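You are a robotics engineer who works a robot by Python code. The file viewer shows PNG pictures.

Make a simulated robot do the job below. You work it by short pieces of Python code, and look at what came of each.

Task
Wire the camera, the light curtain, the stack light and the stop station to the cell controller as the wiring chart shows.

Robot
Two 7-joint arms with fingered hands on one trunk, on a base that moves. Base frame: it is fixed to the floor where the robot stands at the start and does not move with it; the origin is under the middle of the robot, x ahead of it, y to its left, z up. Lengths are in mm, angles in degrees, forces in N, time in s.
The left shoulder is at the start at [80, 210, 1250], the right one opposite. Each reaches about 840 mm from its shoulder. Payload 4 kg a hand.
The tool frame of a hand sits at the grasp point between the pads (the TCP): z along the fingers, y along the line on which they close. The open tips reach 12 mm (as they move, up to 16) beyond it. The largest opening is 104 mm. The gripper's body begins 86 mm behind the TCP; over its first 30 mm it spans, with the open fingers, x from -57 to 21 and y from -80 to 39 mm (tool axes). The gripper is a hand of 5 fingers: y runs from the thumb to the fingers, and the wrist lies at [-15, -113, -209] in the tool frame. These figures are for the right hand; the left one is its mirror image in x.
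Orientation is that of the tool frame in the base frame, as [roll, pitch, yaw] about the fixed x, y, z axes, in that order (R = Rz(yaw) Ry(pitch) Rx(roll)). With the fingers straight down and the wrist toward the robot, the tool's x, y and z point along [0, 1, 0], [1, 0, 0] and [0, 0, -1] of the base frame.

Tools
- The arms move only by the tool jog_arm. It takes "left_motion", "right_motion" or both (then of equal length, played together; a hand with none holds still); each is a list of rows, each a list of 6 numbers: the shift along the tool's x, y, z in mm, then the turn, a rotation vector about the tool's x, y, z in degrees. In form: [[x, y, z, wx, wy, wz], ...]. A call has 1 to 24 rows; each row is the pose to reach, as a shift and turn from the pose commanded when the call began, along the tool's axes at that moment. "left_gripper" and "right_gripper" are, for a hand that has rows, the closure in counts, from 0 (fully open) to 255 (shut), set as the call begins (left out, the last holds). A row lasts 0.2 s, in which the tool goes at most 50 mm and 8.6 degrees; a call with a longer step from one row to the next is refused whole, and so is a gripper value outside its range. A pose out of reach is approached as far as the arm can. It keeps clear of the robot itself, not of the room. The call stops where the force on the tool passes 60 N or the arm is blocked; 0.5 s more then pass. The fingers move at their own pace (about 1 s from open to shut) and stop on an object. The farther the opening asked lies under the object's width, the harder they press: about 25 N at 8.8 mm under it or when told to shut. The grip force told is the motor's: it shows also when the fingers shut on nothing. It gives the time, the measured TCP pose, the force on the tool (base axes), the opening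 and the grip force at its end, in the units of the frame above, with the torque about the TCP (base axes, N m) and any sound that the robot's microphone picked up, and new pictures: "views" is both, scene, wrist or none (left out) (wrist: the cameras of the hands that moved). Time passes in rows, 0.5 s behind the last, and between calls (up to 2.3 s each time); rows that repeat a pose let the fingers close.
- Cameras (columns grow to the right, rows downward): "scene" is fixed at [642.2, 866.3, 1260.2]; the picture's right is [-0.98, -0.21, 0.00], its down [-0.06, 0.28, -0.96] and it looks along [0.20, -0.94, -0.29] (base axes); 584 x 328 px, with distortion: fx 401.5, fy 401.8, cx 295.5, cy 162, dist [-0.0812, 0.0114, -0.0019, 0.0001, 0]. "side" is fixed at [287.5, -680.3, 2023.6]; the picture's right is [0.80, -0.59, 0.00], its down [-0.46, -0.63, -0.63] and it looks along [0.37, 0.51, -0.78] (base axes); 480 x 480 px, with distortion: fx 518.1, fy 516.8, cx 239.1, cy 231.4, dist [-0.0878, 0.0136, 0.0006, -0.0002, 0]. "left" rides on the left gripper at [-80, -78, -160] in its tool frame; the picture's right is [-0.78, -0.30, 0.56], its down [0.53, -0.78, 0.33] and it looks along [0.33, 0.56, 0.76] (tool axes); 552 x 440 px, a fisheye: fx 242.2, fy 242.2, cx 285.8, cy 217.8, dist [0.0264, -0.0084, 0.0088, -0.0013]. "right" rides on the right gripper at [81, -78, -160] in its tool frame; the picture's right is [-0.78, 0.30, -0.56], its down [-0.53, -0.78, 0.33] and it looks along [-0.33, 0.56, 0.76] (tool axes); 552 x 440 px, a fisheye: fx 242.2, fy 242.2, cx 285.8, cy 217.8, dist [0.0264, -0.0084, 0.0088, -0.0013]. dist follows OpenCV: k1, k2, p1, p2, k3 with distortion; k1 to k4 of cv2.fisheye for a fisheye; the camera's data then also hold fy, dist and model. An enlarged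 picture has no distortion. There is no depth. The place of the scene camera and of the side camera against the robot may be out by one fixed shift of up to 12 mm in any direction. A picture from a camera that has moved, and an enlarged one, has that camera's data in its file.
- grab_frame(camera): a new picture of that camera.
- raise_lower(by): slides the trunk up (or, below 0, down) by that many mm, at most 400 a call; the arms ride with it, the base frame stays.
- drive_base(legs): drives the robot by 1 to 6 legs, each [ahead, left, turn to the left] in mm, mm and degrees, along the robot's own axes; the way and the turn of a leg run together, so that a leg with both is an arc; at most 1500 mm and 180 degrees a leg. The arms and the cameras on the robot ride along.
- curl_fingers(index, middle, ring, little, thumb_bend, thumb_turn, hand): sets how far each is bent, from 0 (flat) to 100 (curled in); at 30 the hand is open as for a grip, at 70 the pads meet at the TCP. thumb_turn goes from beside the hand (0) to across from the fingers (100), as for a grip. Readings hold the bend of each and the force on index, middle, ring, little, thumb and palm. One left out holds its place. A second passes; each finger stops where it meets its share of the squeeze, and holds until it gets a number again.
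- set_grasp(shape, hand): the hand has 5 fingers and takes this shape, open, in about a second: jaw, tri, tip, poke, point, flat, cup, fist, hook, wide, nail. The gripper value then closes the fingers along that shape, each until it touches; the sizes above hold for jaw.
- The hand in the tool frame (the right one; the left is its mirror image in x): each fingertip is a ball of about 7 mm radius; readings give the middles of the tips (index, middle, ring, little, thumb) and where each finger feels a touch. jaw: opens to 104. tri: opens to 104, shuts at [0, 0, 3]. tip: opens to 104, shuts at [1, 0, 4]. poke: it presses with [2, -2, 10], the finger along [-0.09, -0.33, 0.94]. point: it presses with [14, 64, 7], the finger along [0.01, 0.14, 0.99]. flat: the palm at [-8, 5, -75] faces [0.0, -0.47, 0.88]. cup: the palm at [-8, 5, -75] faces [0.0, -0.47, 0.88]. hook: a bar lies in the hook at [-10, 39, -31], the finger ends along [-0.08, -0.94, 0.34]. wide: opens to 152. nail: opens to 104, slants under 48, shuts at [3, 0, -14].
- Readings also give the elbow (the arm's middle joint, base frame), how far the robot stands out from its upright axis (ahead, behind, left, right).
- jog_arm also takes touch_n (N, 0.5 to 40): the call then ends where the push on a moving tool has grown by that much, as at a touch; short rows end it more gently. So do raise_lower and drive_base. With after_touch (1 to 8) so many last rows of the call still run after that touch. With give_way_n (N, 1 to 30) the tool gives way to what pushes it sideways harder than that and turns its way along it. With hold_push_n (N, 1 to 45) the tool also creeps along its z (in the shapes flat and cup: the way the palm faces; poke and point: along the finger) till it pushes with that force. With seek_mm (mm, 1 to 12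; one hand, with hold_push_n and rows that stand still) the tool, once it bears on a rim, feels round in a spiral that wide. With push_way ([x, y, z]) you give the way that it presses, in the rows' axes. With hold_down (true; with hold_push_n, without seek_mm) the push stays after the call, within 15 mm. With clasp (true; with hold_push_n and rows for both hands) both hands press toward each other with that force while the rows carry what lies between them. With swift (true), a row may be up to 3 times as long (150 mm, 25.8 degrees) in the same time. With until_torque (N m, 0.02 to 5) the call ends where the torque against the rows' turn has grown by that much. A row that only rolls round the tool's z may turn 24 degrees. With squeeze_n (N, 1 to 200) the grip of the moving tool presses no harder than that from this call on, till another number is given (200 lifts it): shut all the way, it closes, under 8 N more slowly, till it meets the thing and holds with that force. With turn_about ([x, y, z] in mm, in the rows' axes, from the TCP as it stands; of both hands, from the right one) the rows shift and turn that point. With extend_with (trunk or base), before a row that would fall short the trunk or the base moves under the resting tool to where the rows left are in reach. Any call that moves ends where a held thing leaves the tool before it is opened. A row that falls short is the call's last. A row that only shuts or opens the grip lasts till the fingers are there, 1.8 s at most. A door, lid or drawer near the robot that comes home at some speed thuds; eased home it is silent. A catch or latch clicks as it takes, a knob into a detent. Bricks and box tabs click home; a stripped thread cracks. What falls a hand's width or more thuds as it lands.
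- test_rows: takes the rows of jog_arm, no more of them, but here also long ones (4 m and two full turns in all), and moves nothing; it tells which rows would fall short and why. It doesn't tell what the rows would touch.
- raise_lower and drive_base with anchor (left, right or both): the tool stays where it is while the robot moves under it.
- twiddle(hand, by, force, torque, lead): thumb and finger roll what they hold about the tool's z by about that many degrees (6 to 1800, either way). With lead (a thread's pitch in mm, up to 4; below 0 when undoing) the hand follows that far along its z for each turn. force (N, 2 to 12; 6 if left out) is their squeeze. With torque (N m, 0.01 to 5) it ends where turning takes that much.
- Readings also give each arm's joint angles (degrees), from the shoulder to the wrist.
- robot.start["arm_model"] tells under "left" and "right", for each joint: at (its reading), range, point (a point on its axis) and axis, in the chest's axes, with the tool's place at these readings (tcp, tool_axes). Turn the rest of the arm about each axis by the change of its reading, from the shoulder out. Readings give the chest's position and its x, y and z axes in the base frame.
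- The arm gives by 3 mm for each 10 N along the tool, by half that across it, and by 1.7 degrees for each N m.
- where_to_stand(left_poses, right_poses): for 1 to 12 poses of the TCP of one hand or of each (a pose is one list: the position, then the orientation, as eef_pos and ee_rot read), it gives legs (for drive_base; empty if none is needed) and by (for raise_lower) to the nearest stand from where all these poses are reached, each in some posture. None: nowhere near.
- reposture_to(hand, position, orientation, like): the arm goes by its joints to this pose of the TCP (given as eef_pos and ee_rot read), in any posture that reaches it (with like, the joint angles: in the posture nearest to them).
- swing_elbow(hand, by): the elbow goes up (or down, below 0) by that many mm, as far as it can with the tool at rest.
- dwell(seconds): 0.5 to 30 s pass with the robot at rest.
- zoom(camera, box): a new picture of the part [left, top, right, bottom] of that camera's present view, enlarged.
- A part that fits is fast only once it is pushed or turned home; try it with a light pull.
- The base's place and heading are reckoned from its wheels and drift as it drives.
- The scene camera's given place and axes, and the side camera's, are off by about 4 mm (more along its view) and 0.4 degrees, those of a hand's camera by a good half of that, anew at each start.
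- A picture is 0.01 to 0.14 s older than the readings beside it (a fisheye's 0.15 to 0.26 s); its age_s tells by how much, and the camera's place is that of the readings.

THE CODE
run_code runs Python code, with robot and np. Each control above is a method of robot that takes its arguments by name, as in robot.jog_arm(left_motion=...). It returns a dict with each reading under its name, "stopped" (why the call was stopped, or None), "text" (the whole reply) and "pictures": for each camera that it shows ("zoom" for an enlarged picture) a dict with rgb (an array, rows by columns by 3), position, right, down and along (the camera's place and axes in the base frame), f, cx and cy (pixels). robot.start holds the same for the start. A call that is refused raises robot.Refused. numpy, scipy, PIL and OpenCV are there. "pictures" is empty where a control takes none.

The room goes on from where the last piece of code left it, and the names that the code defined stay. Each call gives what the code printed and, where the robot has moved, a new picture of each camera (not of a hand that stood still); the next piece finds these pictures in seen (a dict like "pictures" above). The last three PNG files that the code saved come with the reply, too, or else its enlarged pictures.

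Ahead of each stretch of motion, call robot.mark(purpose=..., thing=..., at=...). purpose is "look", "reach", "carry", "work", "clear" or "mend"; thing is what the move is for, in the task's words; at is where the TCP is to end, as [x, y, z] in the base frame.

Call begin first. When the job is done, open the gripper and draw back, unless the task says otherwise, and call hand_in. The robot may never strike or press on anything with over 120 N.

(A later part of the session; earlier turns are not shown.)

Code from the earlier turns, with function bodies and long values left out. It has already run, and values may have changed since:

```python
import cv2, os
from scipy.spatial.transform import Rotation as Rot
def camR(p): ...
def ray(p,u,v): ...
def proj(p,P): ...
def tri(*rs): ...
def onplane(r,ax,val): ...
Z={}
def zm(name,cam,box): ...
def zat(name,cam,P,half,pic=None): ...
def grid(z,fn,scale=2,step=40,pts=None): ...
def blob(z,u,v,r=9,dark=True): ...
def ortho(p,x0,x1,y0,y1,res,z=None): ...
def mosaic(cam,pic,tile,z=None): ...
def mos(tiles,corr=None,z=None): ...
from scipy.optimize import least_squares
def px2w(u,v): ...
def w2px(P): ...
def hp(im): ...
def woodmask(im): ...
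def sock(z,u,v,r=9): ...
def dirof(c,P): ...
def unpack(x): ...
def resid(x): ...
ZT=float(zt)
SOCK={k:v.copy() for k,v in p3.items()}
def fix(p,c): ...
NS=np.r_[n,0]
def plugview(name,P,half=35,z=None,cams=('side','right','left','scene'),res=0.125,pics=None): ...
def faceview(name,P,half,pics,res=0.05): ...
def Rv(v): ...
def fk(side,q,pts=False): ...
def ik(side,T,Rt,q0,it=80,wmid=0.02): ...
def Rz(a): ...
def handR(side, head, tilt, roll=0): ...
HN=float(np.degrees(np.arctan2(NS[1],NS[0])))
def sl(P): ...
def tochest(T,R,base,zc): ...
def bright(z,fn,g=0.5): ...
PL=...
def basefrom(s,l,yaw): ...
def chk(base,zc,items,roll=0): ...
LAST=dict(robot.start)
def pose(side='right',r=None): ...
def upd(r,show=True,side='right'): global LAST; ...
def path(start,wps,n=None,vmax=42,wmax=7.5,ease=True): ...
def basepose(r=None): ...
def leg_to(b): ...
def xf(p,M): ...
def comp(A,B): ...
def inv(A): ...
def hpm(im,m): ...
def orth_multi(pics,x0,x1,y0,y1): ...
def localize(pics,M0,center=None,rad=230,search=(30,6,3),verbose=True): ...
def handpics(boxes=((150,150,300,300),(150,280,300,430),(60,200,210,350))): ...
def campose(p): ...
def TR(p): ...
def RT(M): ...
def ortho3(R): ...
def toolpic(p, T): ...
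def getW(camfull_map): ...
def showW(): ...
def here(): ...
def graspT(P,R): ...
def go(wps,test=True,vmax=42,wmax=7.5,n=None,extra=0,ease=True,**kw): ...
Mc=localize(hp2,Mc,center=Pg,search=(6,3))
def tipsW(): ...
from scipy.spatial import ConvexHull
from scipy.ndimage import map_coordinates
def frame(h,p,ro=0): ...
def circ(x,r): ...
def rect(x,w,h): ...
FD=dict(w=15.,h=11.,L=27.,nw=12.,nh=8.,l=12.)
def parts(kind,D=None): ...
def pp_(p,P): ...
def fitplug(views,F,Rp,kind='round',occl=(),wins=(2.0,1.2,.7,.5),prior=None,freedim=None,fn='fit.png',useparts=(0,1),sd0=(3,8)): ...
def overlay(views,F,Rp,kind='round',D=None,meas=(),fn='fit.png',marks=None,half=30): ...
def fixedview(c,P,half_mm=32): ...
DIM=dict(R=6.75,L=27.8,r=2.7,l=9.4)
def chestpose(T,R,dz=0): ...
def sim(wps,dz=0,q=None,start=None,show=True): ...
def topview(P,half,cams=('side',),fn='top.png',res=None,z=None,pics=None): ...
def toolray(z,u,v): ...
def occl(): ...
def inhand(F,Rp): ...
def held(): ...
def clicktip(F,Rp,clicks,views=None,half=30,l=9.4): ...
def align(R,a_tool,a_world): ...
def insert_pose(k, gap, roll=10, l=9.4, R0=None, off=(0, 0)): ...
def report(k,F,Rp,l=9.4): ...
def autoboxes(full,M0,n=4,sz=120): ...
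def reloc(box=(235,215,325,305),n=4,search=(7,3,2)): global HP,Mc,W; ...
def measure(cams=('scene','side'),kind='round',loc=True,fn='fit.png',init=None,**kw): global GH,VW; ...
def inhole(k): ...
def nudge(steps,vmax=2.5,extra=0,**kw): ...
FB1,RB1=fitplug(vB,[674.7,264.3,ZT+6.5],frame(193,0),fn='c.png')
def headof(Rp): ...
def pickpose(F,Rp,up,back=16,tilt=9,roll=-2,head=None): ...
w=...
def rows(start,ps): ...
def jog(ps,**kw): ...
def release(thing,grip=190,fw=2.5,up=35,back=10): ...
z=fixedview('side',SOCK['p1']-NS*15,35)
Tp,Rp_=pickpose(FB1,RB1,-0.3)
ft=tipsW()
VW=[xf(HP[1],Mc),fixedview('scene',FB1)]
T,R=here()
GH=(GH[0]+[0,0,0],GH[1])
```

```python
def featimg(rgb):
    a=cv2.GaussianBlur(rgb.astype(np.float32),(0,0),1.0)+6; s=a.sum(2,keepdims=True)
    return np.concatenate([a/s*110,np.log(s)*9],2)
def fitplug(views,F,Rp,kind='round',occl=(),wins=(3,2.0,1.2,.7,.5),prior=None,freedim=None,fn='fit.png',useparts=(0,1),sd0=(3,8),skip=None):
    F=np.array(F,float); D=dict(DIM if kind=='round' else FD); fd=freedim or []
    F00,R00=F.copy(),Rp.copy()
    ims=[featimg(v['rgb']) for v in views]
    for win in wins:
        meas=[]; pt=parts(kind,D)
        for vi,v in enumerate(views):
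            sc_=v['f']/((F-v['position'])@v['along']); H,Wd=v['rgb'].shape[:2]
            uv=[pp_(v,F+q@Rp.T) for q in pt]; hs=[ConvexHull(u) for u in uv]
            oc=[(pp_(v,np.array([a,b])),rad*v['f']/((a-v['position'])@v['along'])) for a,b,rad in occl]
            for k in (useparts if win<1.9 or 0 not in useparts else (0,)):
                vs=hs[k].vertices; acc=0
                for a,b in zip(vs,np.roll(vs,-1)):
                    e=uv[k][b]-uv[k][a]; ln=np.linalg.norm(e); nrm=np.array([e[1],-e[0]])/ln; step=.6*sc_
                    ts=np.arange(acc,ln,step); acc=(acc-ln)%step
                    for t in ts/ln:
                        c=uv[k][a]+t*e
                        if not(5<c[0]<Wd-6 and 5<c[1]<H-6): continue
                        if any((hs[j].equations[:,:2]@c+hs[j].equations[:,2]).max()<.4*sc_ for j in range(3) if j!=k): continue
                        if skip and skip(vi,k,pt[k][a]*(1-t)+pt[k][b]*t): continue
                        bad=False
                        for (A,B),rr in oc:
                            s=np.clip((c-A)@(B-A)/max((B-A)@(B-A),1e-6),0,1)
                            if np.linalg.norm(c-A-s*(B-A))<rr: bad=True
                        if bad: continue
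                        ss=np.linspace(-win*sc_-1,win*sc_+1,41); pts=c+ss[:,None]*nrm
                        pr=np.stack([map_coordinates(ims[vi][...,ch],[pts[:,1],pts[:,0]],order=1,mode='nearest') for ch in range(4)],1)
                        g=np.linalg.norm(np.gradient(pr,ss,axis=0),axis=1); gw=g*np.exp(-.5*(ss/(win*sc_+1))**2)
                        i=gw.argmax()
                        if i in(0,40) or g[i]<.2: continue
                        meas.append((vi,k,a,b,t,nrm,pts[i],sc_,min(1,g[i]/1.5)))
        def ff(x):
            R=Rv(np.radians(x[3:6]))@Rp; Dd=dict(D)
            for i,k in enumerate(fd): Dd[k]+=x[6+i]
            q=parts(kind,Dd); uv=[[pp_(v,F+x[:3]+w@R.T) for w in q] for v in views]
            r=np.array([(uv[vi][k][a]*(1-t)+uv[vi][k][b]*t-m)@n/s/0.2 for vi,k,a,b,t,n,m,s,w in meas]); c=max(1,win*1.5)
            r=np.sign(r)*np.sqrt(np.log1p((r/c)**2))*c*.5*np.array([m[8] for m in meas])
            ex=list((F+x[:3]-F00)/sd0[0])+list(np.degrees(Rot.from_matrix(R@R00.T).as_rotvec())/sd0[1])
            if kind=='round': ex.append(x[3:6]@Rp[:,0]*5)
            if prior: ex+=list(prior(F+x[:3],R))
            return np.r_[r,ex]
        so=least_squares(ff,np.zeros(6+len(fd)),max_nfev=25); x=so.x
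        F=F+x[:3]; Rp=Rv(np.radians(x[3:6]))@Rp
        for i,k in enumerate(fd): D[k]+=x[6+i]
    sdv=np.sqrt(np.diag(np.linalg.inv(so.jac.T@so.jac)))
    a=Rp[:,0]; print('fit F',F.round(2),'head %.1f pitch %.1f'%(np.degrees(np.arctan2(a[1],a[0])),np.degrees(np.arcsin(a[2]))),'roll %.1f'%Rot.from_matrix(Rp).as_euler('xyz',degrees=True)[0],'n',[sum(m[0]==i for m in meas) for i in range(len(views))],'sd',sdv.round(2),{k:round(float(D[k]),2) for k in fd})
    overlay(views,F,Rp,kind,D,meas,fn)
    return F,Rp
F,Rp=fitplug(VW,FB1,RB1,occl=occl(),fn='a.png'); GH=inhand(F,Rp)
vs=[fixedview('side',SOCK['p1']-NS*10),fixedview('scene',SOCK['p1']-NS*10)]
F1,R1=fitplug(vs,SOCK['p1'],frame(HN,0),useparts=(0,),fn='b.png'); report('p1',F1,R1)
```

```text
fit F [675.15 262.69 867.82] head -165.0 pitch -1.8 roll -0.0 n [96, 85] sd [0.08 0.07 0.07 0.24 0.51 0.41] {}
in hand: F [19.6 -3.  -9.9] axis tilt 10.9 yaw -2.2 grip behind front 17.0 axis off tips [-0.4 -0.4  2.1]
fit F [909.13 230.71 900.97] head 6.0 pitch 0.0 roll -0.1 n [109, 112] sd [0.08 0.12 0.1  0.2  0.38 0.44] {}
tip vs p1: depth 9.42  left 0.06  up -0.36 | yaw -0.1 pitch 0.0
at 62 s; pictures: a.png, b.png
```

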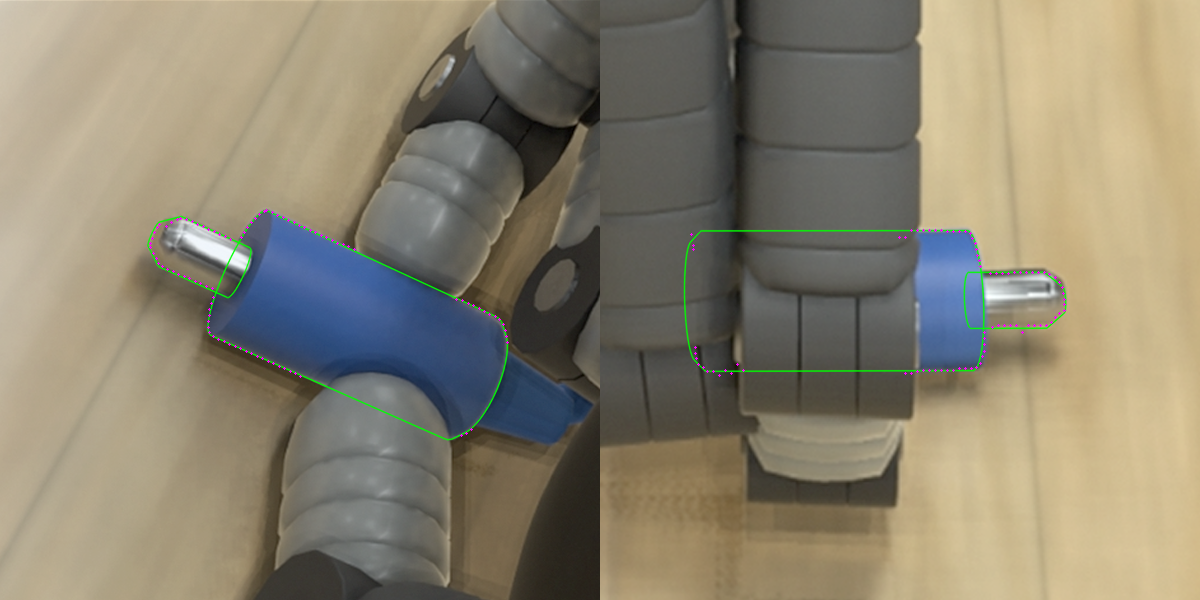

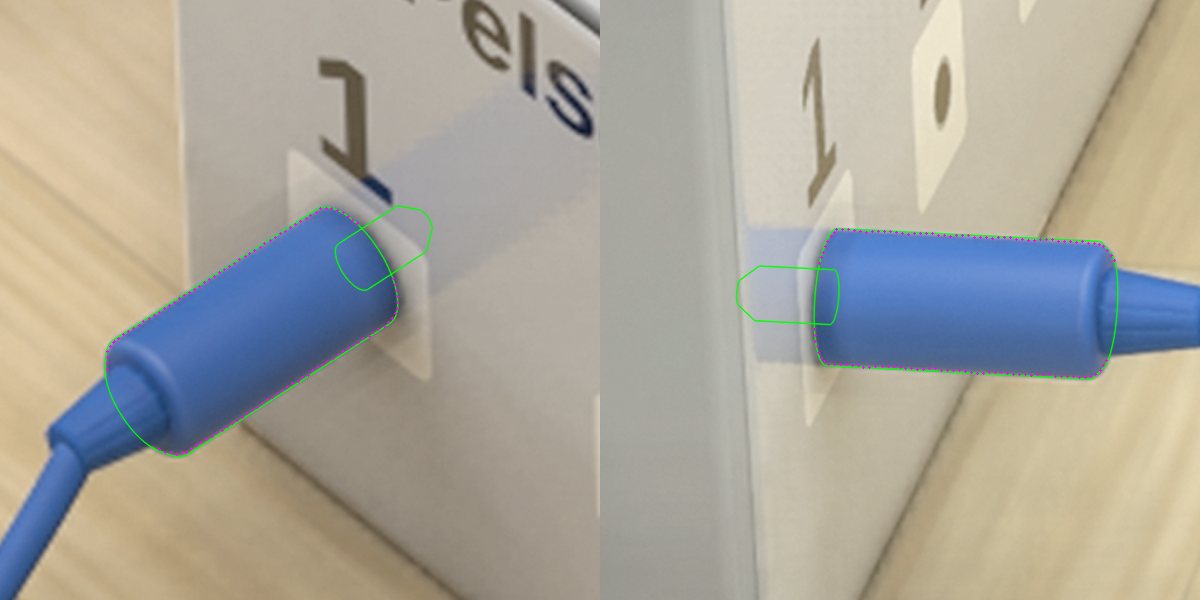

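```python
for dz in (0,-100,-150,-200):
    print('dz',dz)
    for k,ro in (('curtain',0),('stop',0),('stop',20),('p3',10)):
        q,e,a=ik('right',*chestpose(*insert_pose(k,-9,roll=ro),dz),[0,40,0,60,-30,-80,110]); print(' ',k,ro,q.round(),round(e))
    for k in('Y1','Y2'):
        R=handR('right',125,9,-2); q,e,a=ik('right',*chestpose(graspT([PL[k][0],PL[k][1],ZT+8],R),R,dz),[70,30,-10,50,40,-90,-60]); print(' ',k,q.round(),round(e))
```

```text
dz 0
  curtain 0 [ -9.  64.  -0.   2. -40. -66. 150.] 159
  stop 0 [-20.  79.   0.   2. -36. -67. 160.] 317
  stop 20 [-14.  70.   5.   2. -28. -55. 148.] 196
  p3 10 [ 18.  35.  12.  35. -38. -63. 105.] 0
  Y1 [  73.   30.   12.   31.   35.  -73. -102.] 0
  Y2 [  76.   30.   19.   31.   28.  -77. -106.] 0
dz -100
  curtain 0 [-15.  51.  24.  26. -56. -87. 128.] 0
  stop 0 [-20.  81.   2.   2. -35. -78. 152.] 209
  stop 20 [-16.  61.  17.  11. -35. -77. 137.] 0
  p3 10 [ 12.  33.  18.  58. -37. -79.  93.] 0
  Y1 [ 72.  24.  10.  59.  35. -90. -87.] 0
  Y2 [ 74.  24.  15.  59.  32. -94. -92.] 0
dz -150
  curtain 0 [-22.  52.  40.  38. -68. -90. 118.] 0
  stop 0 [-20.  81.   3.   2. -35. -84. 148.] 151
  stop 20 [-21.  60.  30.  26. -45. -86. 129.] 0
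  p3 10 [  7.  35.  27.  66. -41. -85.  86.] 0
  Y1 [ 75.  25.   4.  68.  38. -97. -80.] 0
  Y2 [  78.   24.    8.   68.   36. -101.  -85.] 0
dz -200
  curtain 0 [-29.  58.  55.  46. -82. -90. 111.] 0
  stop 0 [-20.  81.   4.   2. -37. -91. 144.] 88
  stop 20 [-26.  63.  42.  34. -55. -91. 123.] 0
  p3 10 [ -1.  41.  40.  71. -50. -88.  77.] 0
  Y1 [  80.   26.   -4.   75.   42. -102.  -72.] 0
  Y2 [  83.   26.    0.   75.   41. -106.  -77.] 0
at 62 s; pictures: none, as the robot has not moved
```

```python
Ti,Ri=insert_pose('curtain',10,roll=0)
robot.mark(purpose='carry',thing='blue lead, second plug to the light curtain',at=[float(x) for x in Ti])
T,R=here()
w=[(T+[0,0,25],R),(np.array([690,330,915.]),handR('right',130,9,0)),(np.array([735,385,915.]),handR('right',60,9,0)),(np.array([785,372,905.]),handR('right',12,10,0))]
go(w,wmax=8.25,ease=False)
print(LAST['right_fingertips'],LAST['right_elbow'])
```

```text
t 66.9 stopped None pos [782.3, 370.3, 902.7] rot [179.7, -10.2, 12.1] F [-1.1, -0.6, 0.1] gap 7.1 grip 9.8
  q [-9.8, 31.0, -17.1, 41.5, -25.5, -89.3, 136.6] chest [238.1, 320.9, 1449.3] ff [8.5, 0.0, 0.1, 0.0, 8.5, 0.0]
  > right joints allow a turn about the tool's z of: [50.0, -90.0]
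  rows 23 err [-0.5  0.5 -0.6] [-0.2 -0.3  0.2]
[[3.6, 8.4, -13.8], [-8.5, -1.6, -58.6], [-25.3, -5.1, -65.0], [-37.1, -4.7, -70.4], [2.8, -13.4, -14.5]] [513.9, 248.5, 1184.4]
at 67 s; pictures: scene, right, side
```

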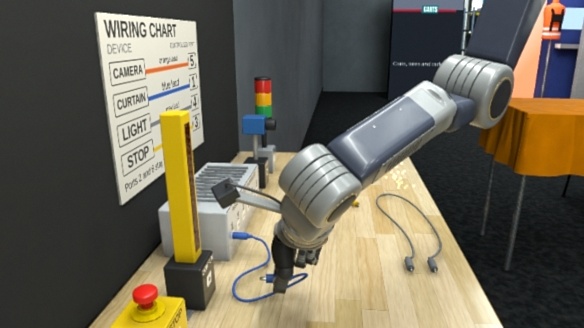

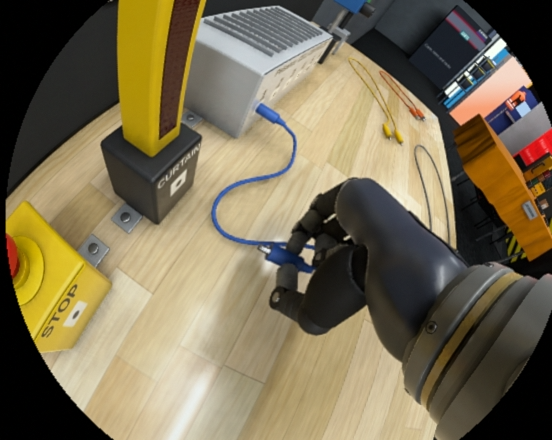

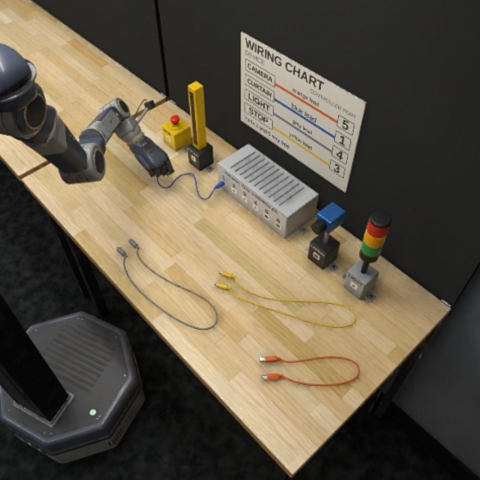

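```python
r=upd(robot.raise_lower(by=-130,anchor='right'))
F,Rp=measure(cams=('scene',),fn='a.png'); report('curtain',F,Rp)
z=xf(zm('t','right',(150,155,210,215)),Mc); grid(z,'b.png',pts=[SOCK['curtain']])
```

```text
t 69.3 stopped None pos [781.2, 371.5, 903.6] rot [179.8, -10.3, 12.2] F [-0.7, -0.9, -0.3] gap 7.1 grip 10.0
  q [-5.9, 30.6, -18.9, 67.3, -27.3, -110.6, 123.2] chest [237.3, 320.4, 1322.4] ff [8.5, 0.1, 0.0, 0.0, 8.5, 0.1]
loc n=132 med=0.26 shift [5.23 1.34 4.3 ] rot [0.21, 0.08, 0.16] sd [0.16, 0.15, 0.11, 0.03, 0.04, 0.01]
W: tcp shift [ 3.99 -0.05  1.7 ] rot [0.   0.   0.18]
pinch [785.72 372.85 919.88] above bench 58.5 tilt err [0.03 0.01]
fit F [801.77 378.03 918.53] head 14.6 pitch 2.2 roll 1.9 n [89, 89] sd [0.07 0.12 0.13 0.25 0.67 0.53] {}
in hand: F [19.7 -2.8 -9.9] axis tilt 8.1 yaw -2.3 grip behind front 16.9 axis off tips [-0.3  0.3  1.9]
tip vs curtain: depth -81.55  left 14.81  up 17.64 | yaw 8.4 pitch 2.2
at 69 s; pictures: scene, left, side, a.png, b.png
```

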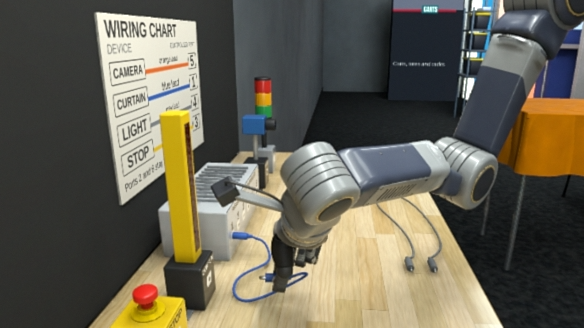

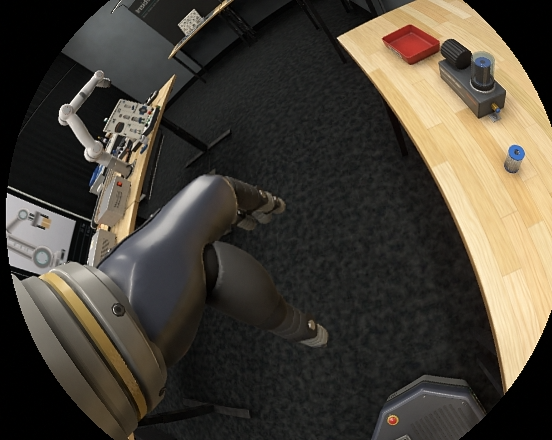

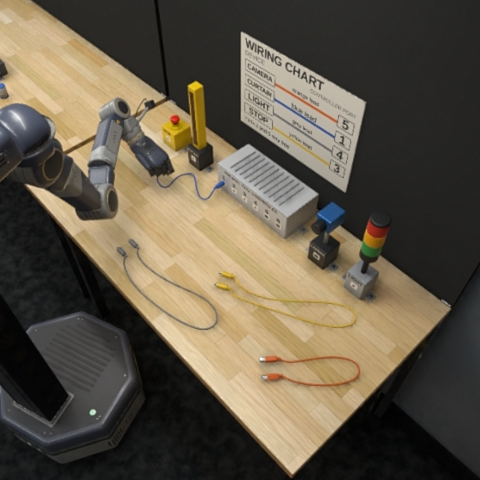

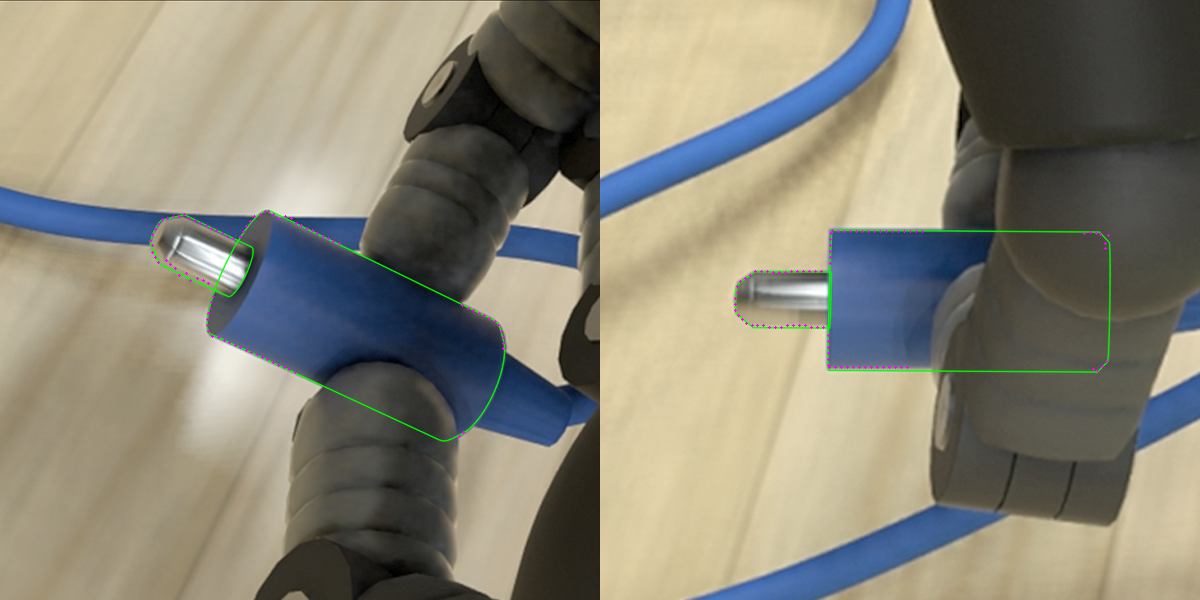

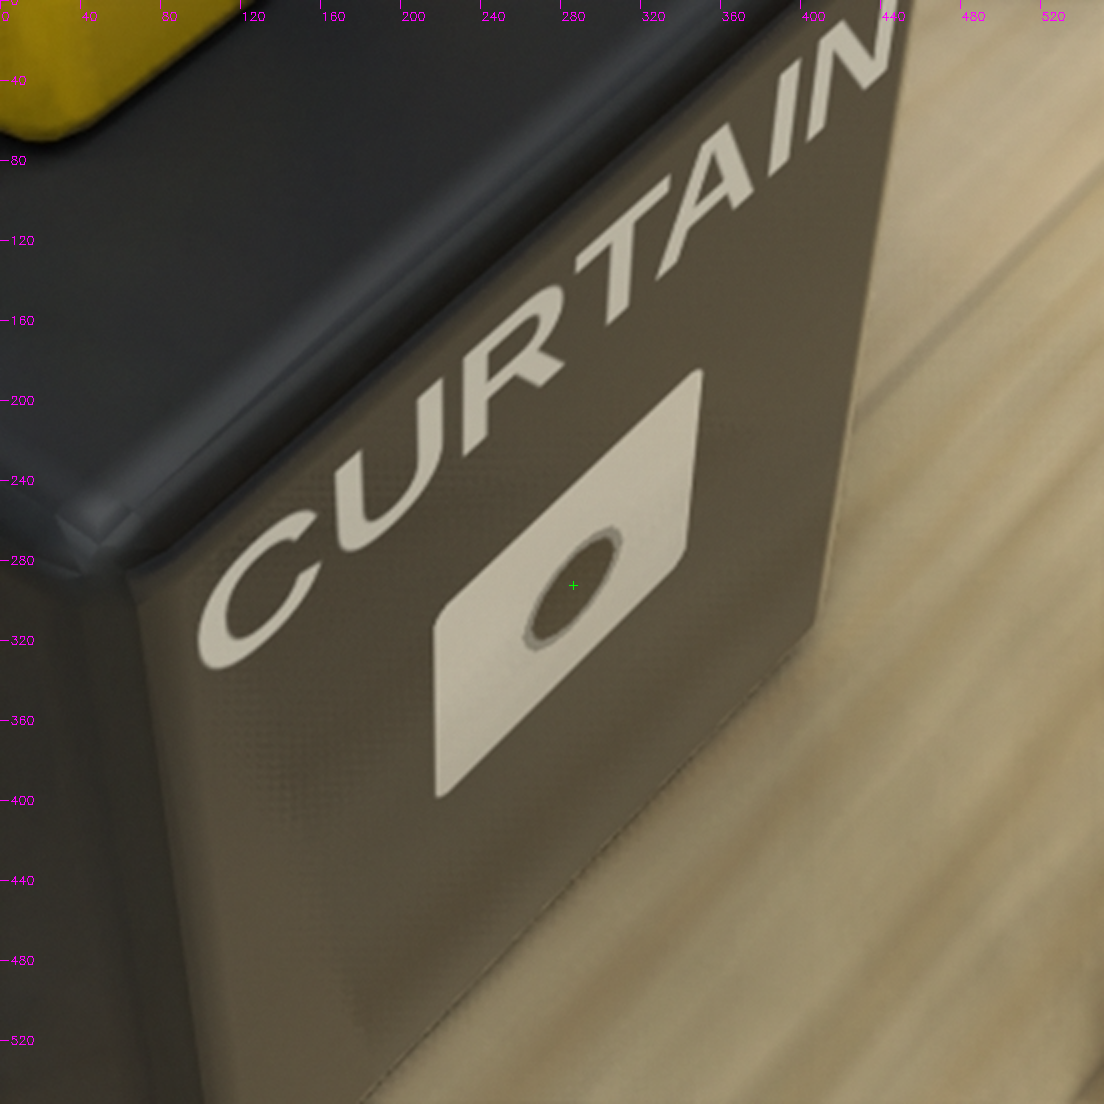

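```python
Ti,Ri=insert_pose('curtain',5,roll=0)
go([(Ti-NS*25+[0,0,2],Ri),(Ti,Ri)],vmax=22)
F,Rp=measure(cams=('scene',),fn='a.png'); report('curtain',F,Rp)
```

```text
t 70.7 stopped None pos [857.6, 366.6, 888.1] rot [-179.8, -8.0, 3.5] F [-0.7, -0.3, -0.3] gap 7.1 grip 10.2
  q [-5.1, 47.0, -13.5, 38.1, -23.8, -101.2, 128.4] chest [237.8, 320.5, 1323.0] ff [8.4, 0.0, 0.0, 0.1, 8.5, 0.1]
  > right joints allow a turn about the tool's z of: [30.0, -240.0]
  rows 5 err [ 0.3 -2.1  1.1] [ 0.2  0.1 -0.2]
loc n=77 med=0.15 shift [3.9  0.92 2.05] rot [0.16, 0.18, 0.15] sd [0.08, 0.2, 0.21, 0.03, 0.03, 0.02]
W: tcp shift [ 1.15  0.61 -0.54] rot [0.   0.   0.17]
pinch [860.07 368.44 902.1 ] above bench 40.8 tilt err [-0.02  0.01]
fit F [877.4  372.22 900.74] head 6.1 pitch -3.2 roll 2.3 n [89, 75] sd [0.1  0.14 0.16 0.23 0.7  0.67] {}
in hand: F [ 20.6  -3.8 -10.4] axis tilt 11.2 yaw -2.4 grip behind front 17.8 axis off tips [-0.1 -0.6  0.3]
tip vs curtain: depth -6.90  left -0.51  up -1.04 | yaw -0.1 pitch -3.2
at 71 s; pictures: scene, right, side, a.png
```

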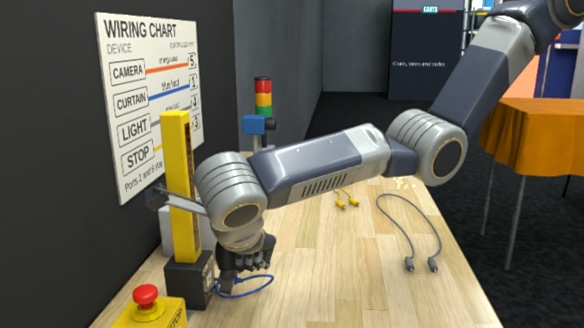

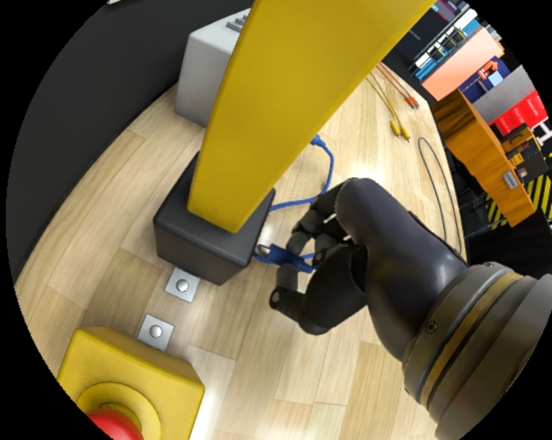

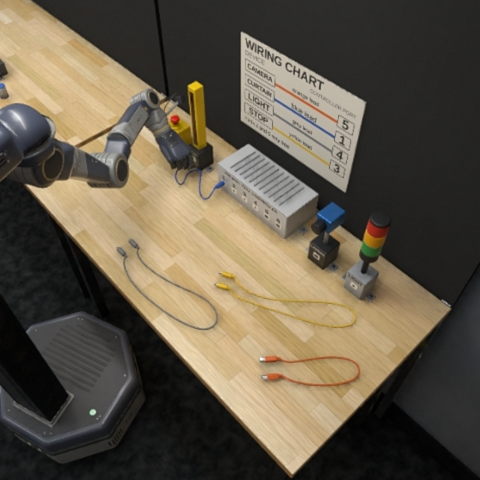

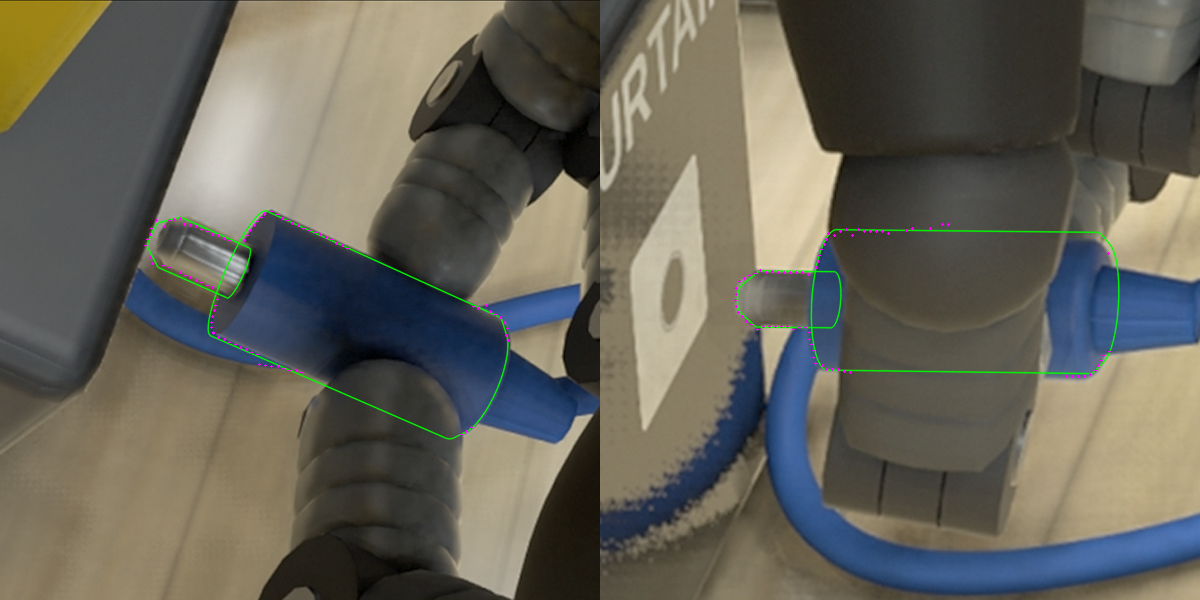

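```python
def ovray(i,x,y,F,Rp,views=None,half=30):
    v=(views or VW)[i]; sc_=v['f']/((F-v['position'])@v['along']); c=pp_(v,(F-Rp[:,0]*7)[None])[0]; k=300/(half*sc_)
    return ray(v,c[0]+(x-600*i-300)/k,c[1]+(y-300)/k)
for a in((150,310),(200,338),(260,352)):
    best=min(((tri(ovray(0,*a,F,Rp),ovray(1,*b,F,Rp))) for b in ((795,370),(788,420),(797,470),(830,520),(880,555),(950,572))),key=lambda t:t[1][0]); print(best,best[0][2]-ZT)
```

```text
(array([877.12, 365.45, 866.1 ]), array([0.07, 0.07])) 4.764306524419226
(array([869.88, 364.64, 864.58]), array([0.09, 0.09])) 3.253696241615444
(array([866.01, 366.97, 869.34]), array([3.21, 3.21])) 8.00965235037404
at 71 s; pictures: none, as the robot has not moved
```

```python
robot.mark(purpose='work',thing='blue lead, second plug into the light curtain',at=[float(x) for x in insert_pose('curtain',-9.4,R0=here()[1])[0]])
T_start=here()[0].copy()
nudge([(4.5,0.5,0.9),(20,0.5,0.9)],vmax=2.4,touch_n=14,squeeze_n=15,right_gripper=255)
z=fixedview('scene',SOCK['curtain']-NS*15,25); grid(z,'a.png',pts=[SOCK['curtain']])
```

```text
t 72.9 stopped None pos [871.7, 367.6, 886.7] rot [179.9, -7.9, 3.4] F [-12.6, -3.1, 0.7] gap 5.5 grip 15.2
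  q [-5.3, 51.6, -13.0, 29.7, -23.4, -97.6, 129.1] chest [234.2, 320.5, 1322.3] ff [14.6, 0.0, 0.1, 0.0, 13.2, 0.0]
  > right joints allow a turn about the tool's z of: [20.0, -230.0]
  rows 9 err [-5.7 -1.6 -2.3] [-0.3  0.1 -0.1]
  moved s,l,z 14.1 -0.5 -1.4 | force s,l,z -12.9 -1.8 0.7 tips [4.3, 9.4, -12.8] [0.1, -12.4, -16.1]
at 73 s; pictures: scene, right, side, a.png
```

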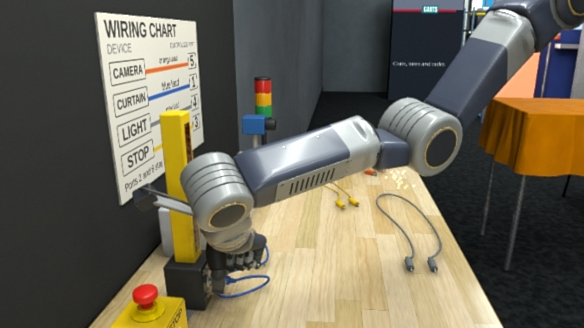

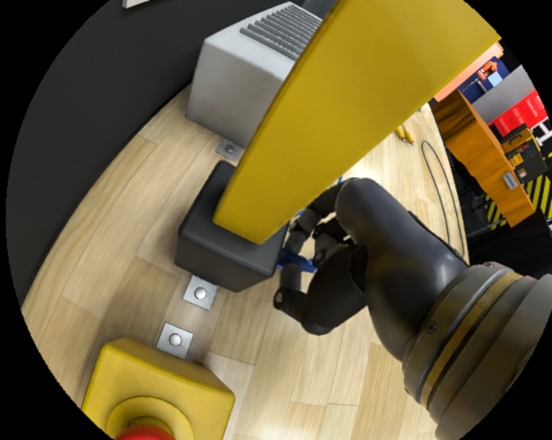

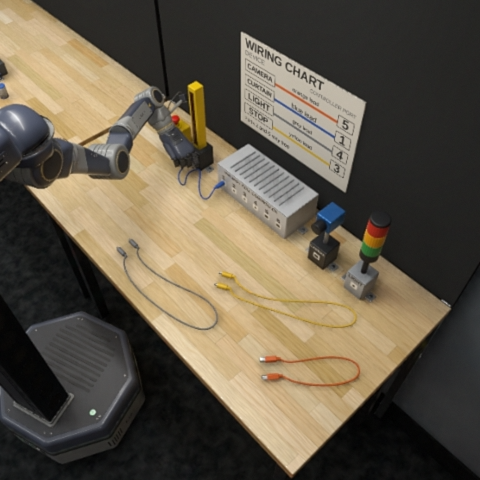

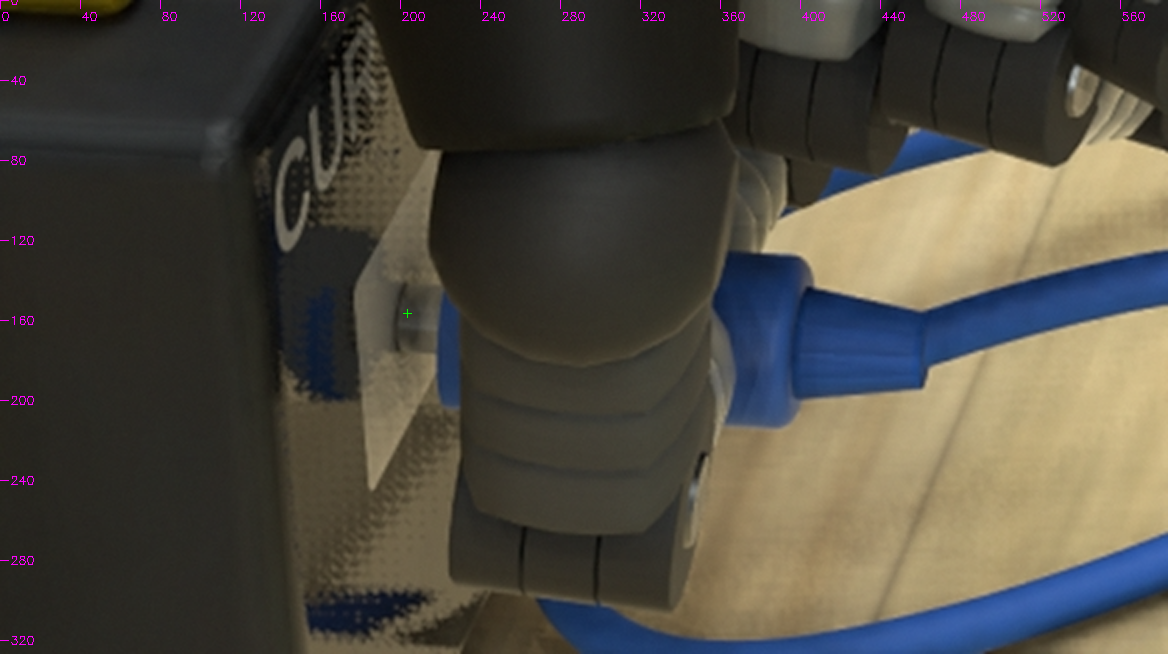

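```python
nudge([(2,1.0,2.0),(5,1.2,2.2)],extra=1)
z=fixedview('scene',SOCK['curtain']-NS*15,25); grid(z,'a.png',pts=[SOCK['curtain']])
```

```text
t 73.7 stopped None pos [876.4, 369.3, 886.8] rot [180.0, -7.8, 3.5] F [-14.0, -2.1, 0.7] gap 5.3 grip 14.9
  q [-5.4, 52.9, -13.0, 27.7, -23.3, -96.9, 129.1] chest [233.9, 320.6, 1322.2] ff [13.9, 0.0, 0.0, 0.0, 13.2, 0.1]
  > right joints allow a turn about the tool's z of: [10.0, -220.0]
  > heard: snap
  rows 4 err [-0.1 -0.  -2.1] [0.1 0.1 0.1]
  moved s,l,z 4.9 1.2 0.1 | force s,l,z -14.1 -0.6 0.7 tips [4.3, 9.4, -12.8] [0.1, -12.4, -16.1]
at 74 s; pictures: scene, right, side, a.png
```

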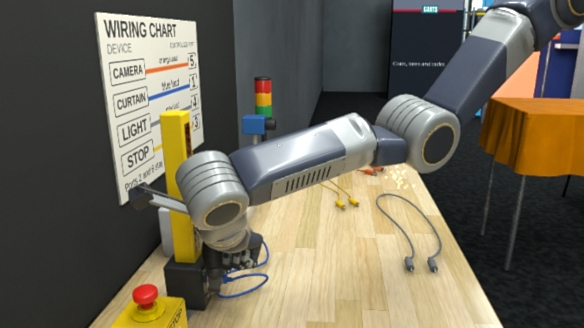

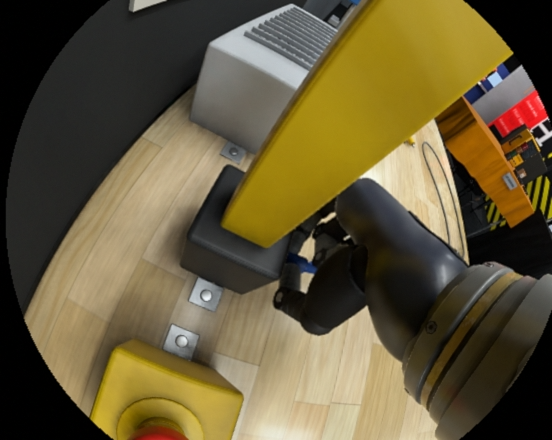

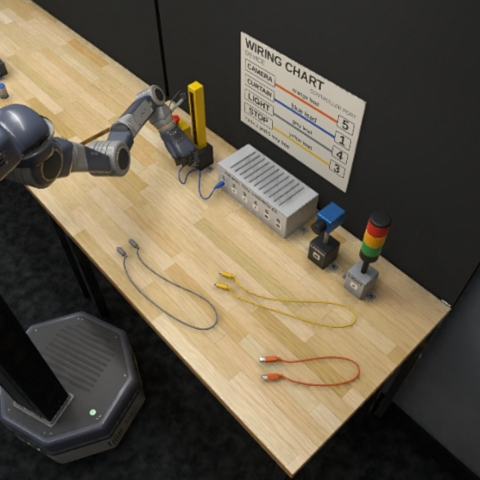

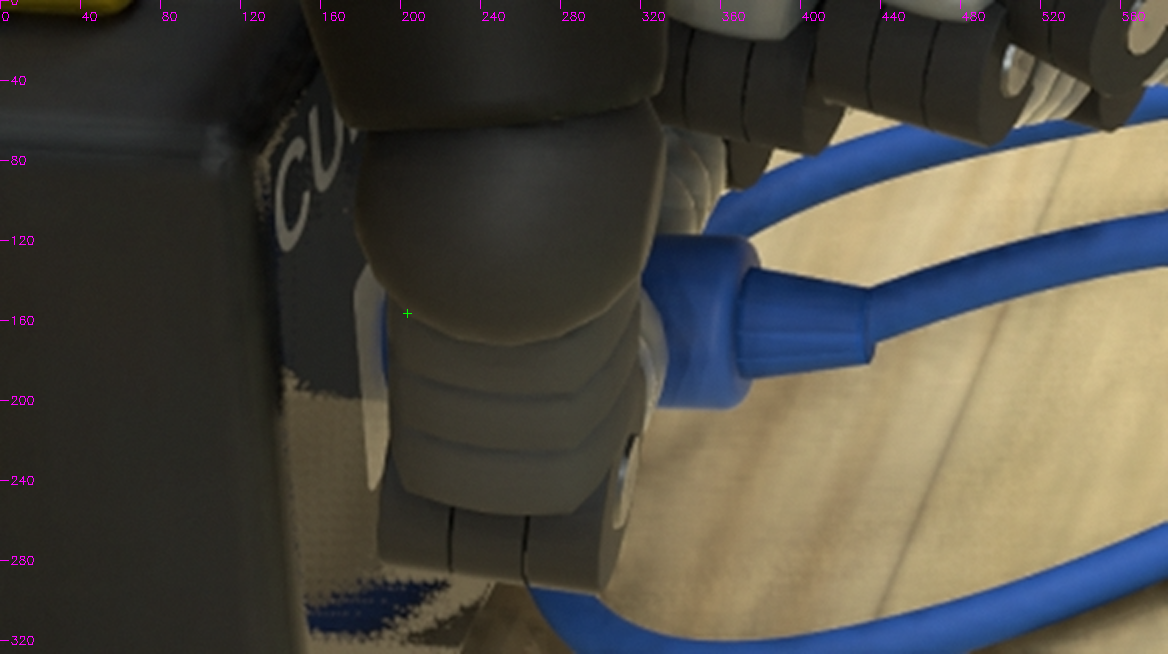

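```python
nudge([(-10.5,-1.2,-2.0)],vmax=3.5,extra=2)
z=fixedview('scene',SOCK['curtain']-NS*15,25); grid(z,'a.png',pts=[SOCK['curtain']])
vY=[fixedview('side',np.array([720,-42,ZT+7.]),50),fixedview('scene',np.array([720,-42,ZT+7.]),40)]
FY1,RY1=fitplug(vY[:1]+[Z['yelleft'],Z['yelright']],[726.5,-19.5,ZT+6.5],frame(125,0),fn='b.png')
FY2,RY2=fitplug(vY[:1]+[Z['yelleft'],Z['yelright']],[695,-42,ZT+6.5],frame(125,0),fn='c.png')
```

```text
t 75.5 stopped None pos [872.2, 370.3, 889.0] rot [-179.9, -7.9, 3.5] F [-1.4, -1.4, -0.8] gap 5.6 grip 14.2
  q [-5.2, 50.6, -13.1, 32.2, -23.6, -98.6, 128.6] chest [238.4, 319.9, 1322.2] ff [16.5, 0.0, 0.0, 0.0, 14.3, 0.0]
  > right joints allow a turn about the tool's z of: [20.0, -230.0]
  rows 6 err [6.1 3.3 4.2] [ 0.1 -0.1  0. ]
  moved s,l,z -4.1 1.4 2.2 | force s,l,z -1.5 -1.2 -0.8 tips [5.6, 8.6, -13.1] [4.1, -11.9, -14.4]
fit F [726.64 -19.41 867.25] head 125.7 pitch 0.8 roll 0.0 n [143, 146, 177] sd [0.09 0.1  0.19 0.62 0.46 0.46] {}
fit F [695.35 -41.83 867.16] head 126.0 pitch 1.1 roll -0.1 n [141, 145, 175] sd [0.09 0.09 0.19 0.59 0.44 0.41] {}
at 76 s; pictures: scene, right, side, a.png, b.png, c.png
```

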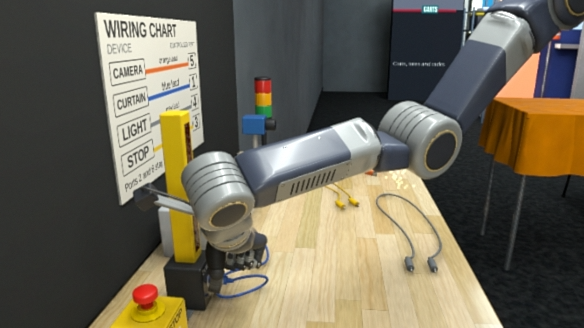

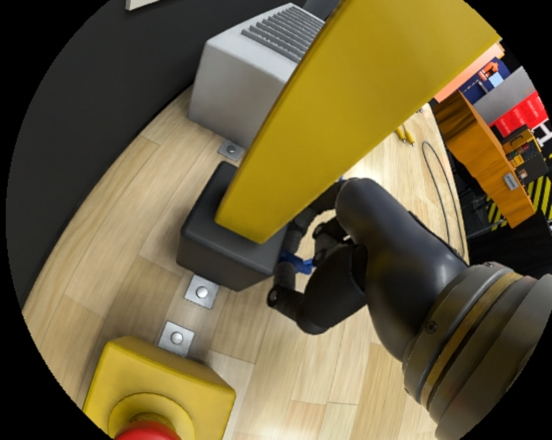

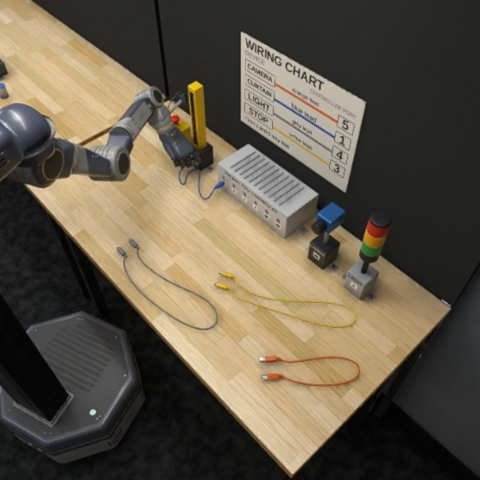

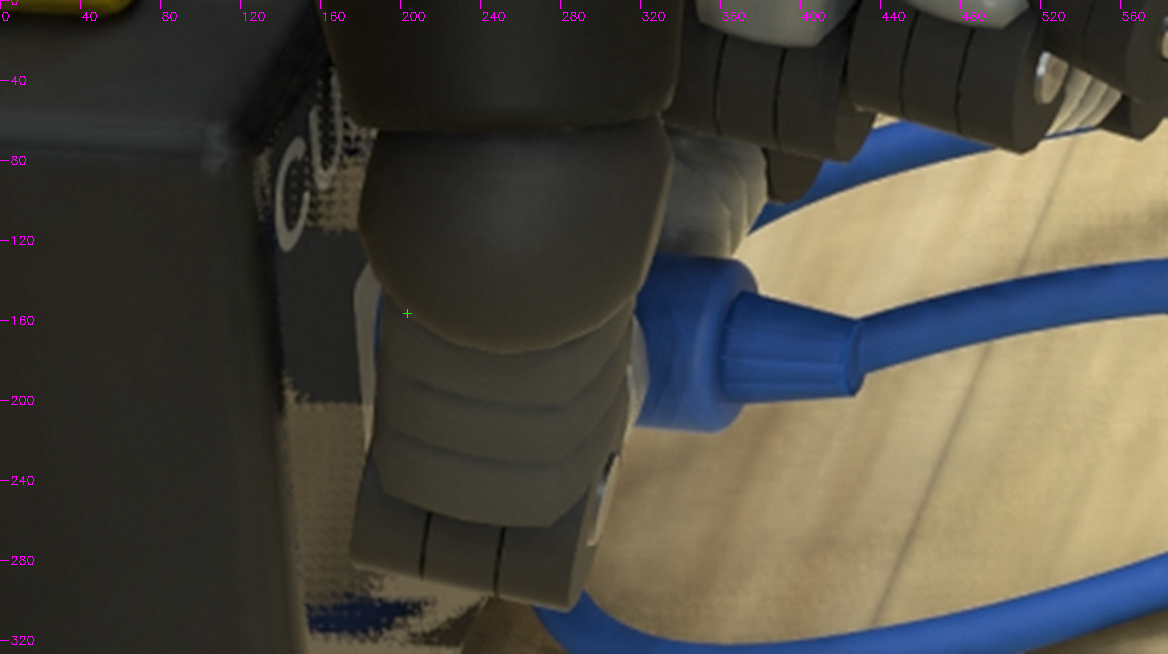

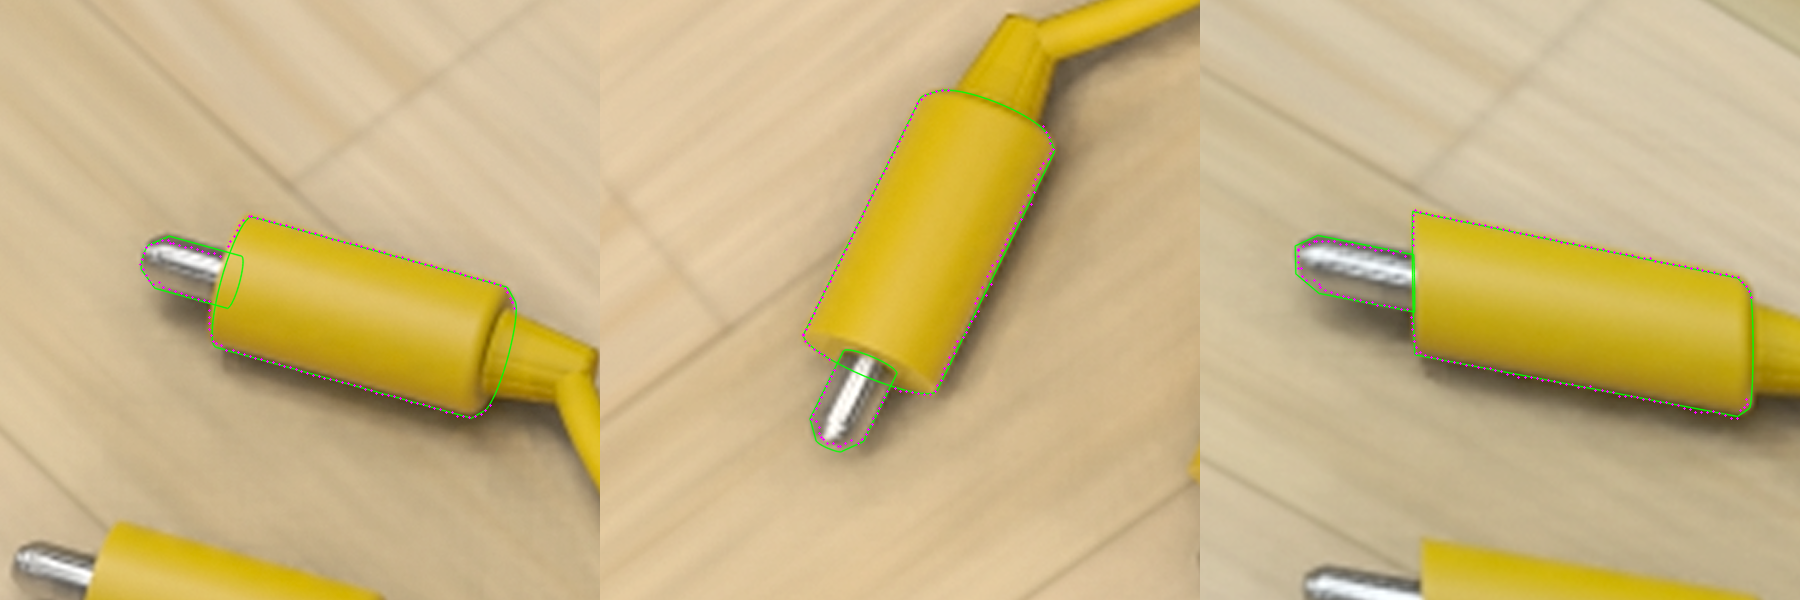

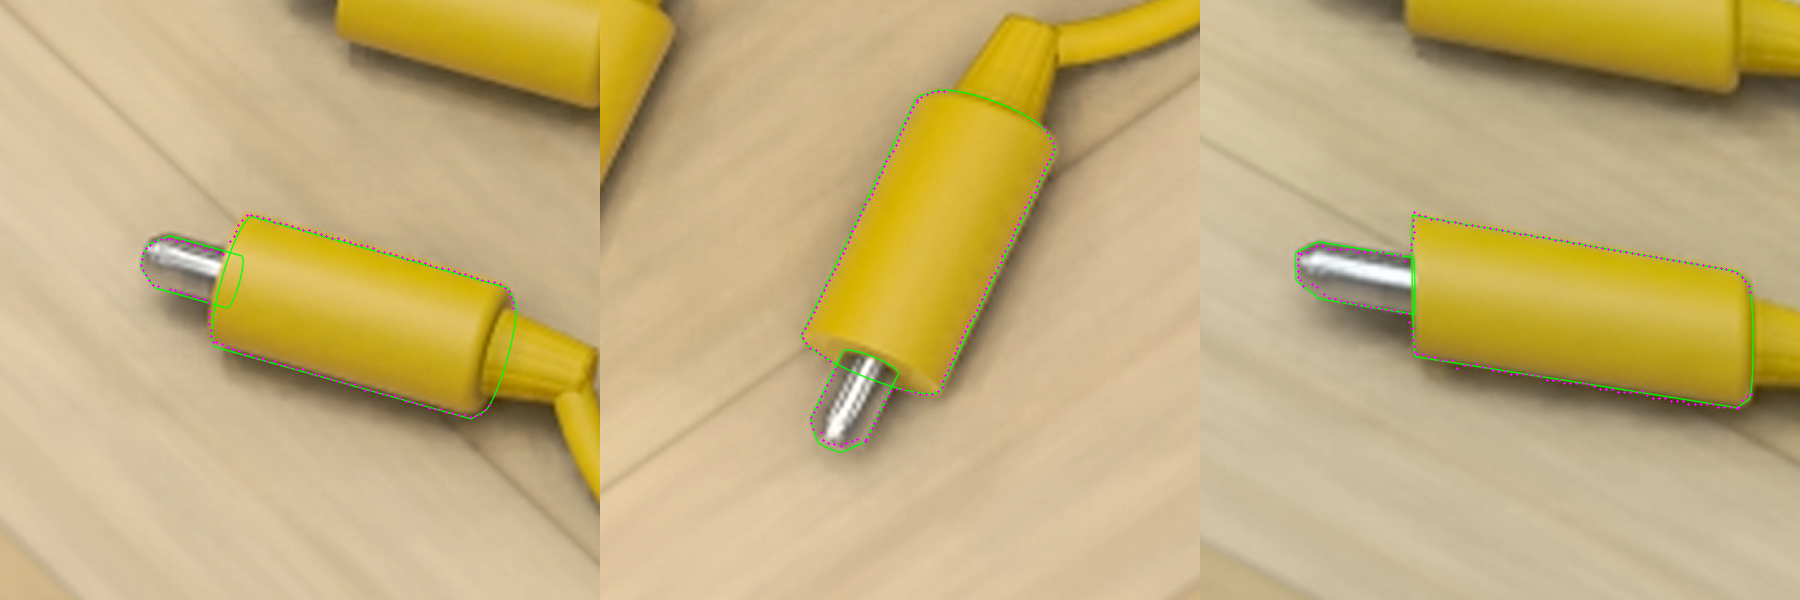

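```python
nudge([(-4.0,-0.8,0.3)],vmax=2.5,extra=2)
z=fixedview('scene',SOCK['curtain']-NS*15,25); grid(z,'a.png',pts=[SOCK['curtain']])
```

```text
t 76.7 stopped None pos [870.3, 369.7, 889.9] rot [-179.9, -8.2, 3.8] F [4.7, 2.6, -0.7] gap 5.4 grip 15.0
  q [-5.1, 49.6, -13.2, 34.0, -23.8, -99.2, 128.4] chest [240.3, 321.7, 1323.6] ff [12.8, 0.0, 0.0, 0.0, 14.2, 0.0]
  > right joints allow a turn about the tool's z of: [20.0, -230.0]
  rows 4 err [2.  0.6 0.6] [ 0.  -0.3  0.3]
  moved s,l,z -2.0 -0.4 0.9 | force s,l,z 4.9 2.1 -0.7 tips [5.2, 7.9, -13.2] [6.3, -13.9, -14.9]
at 77 s; pictures: scene, side, a.png
```

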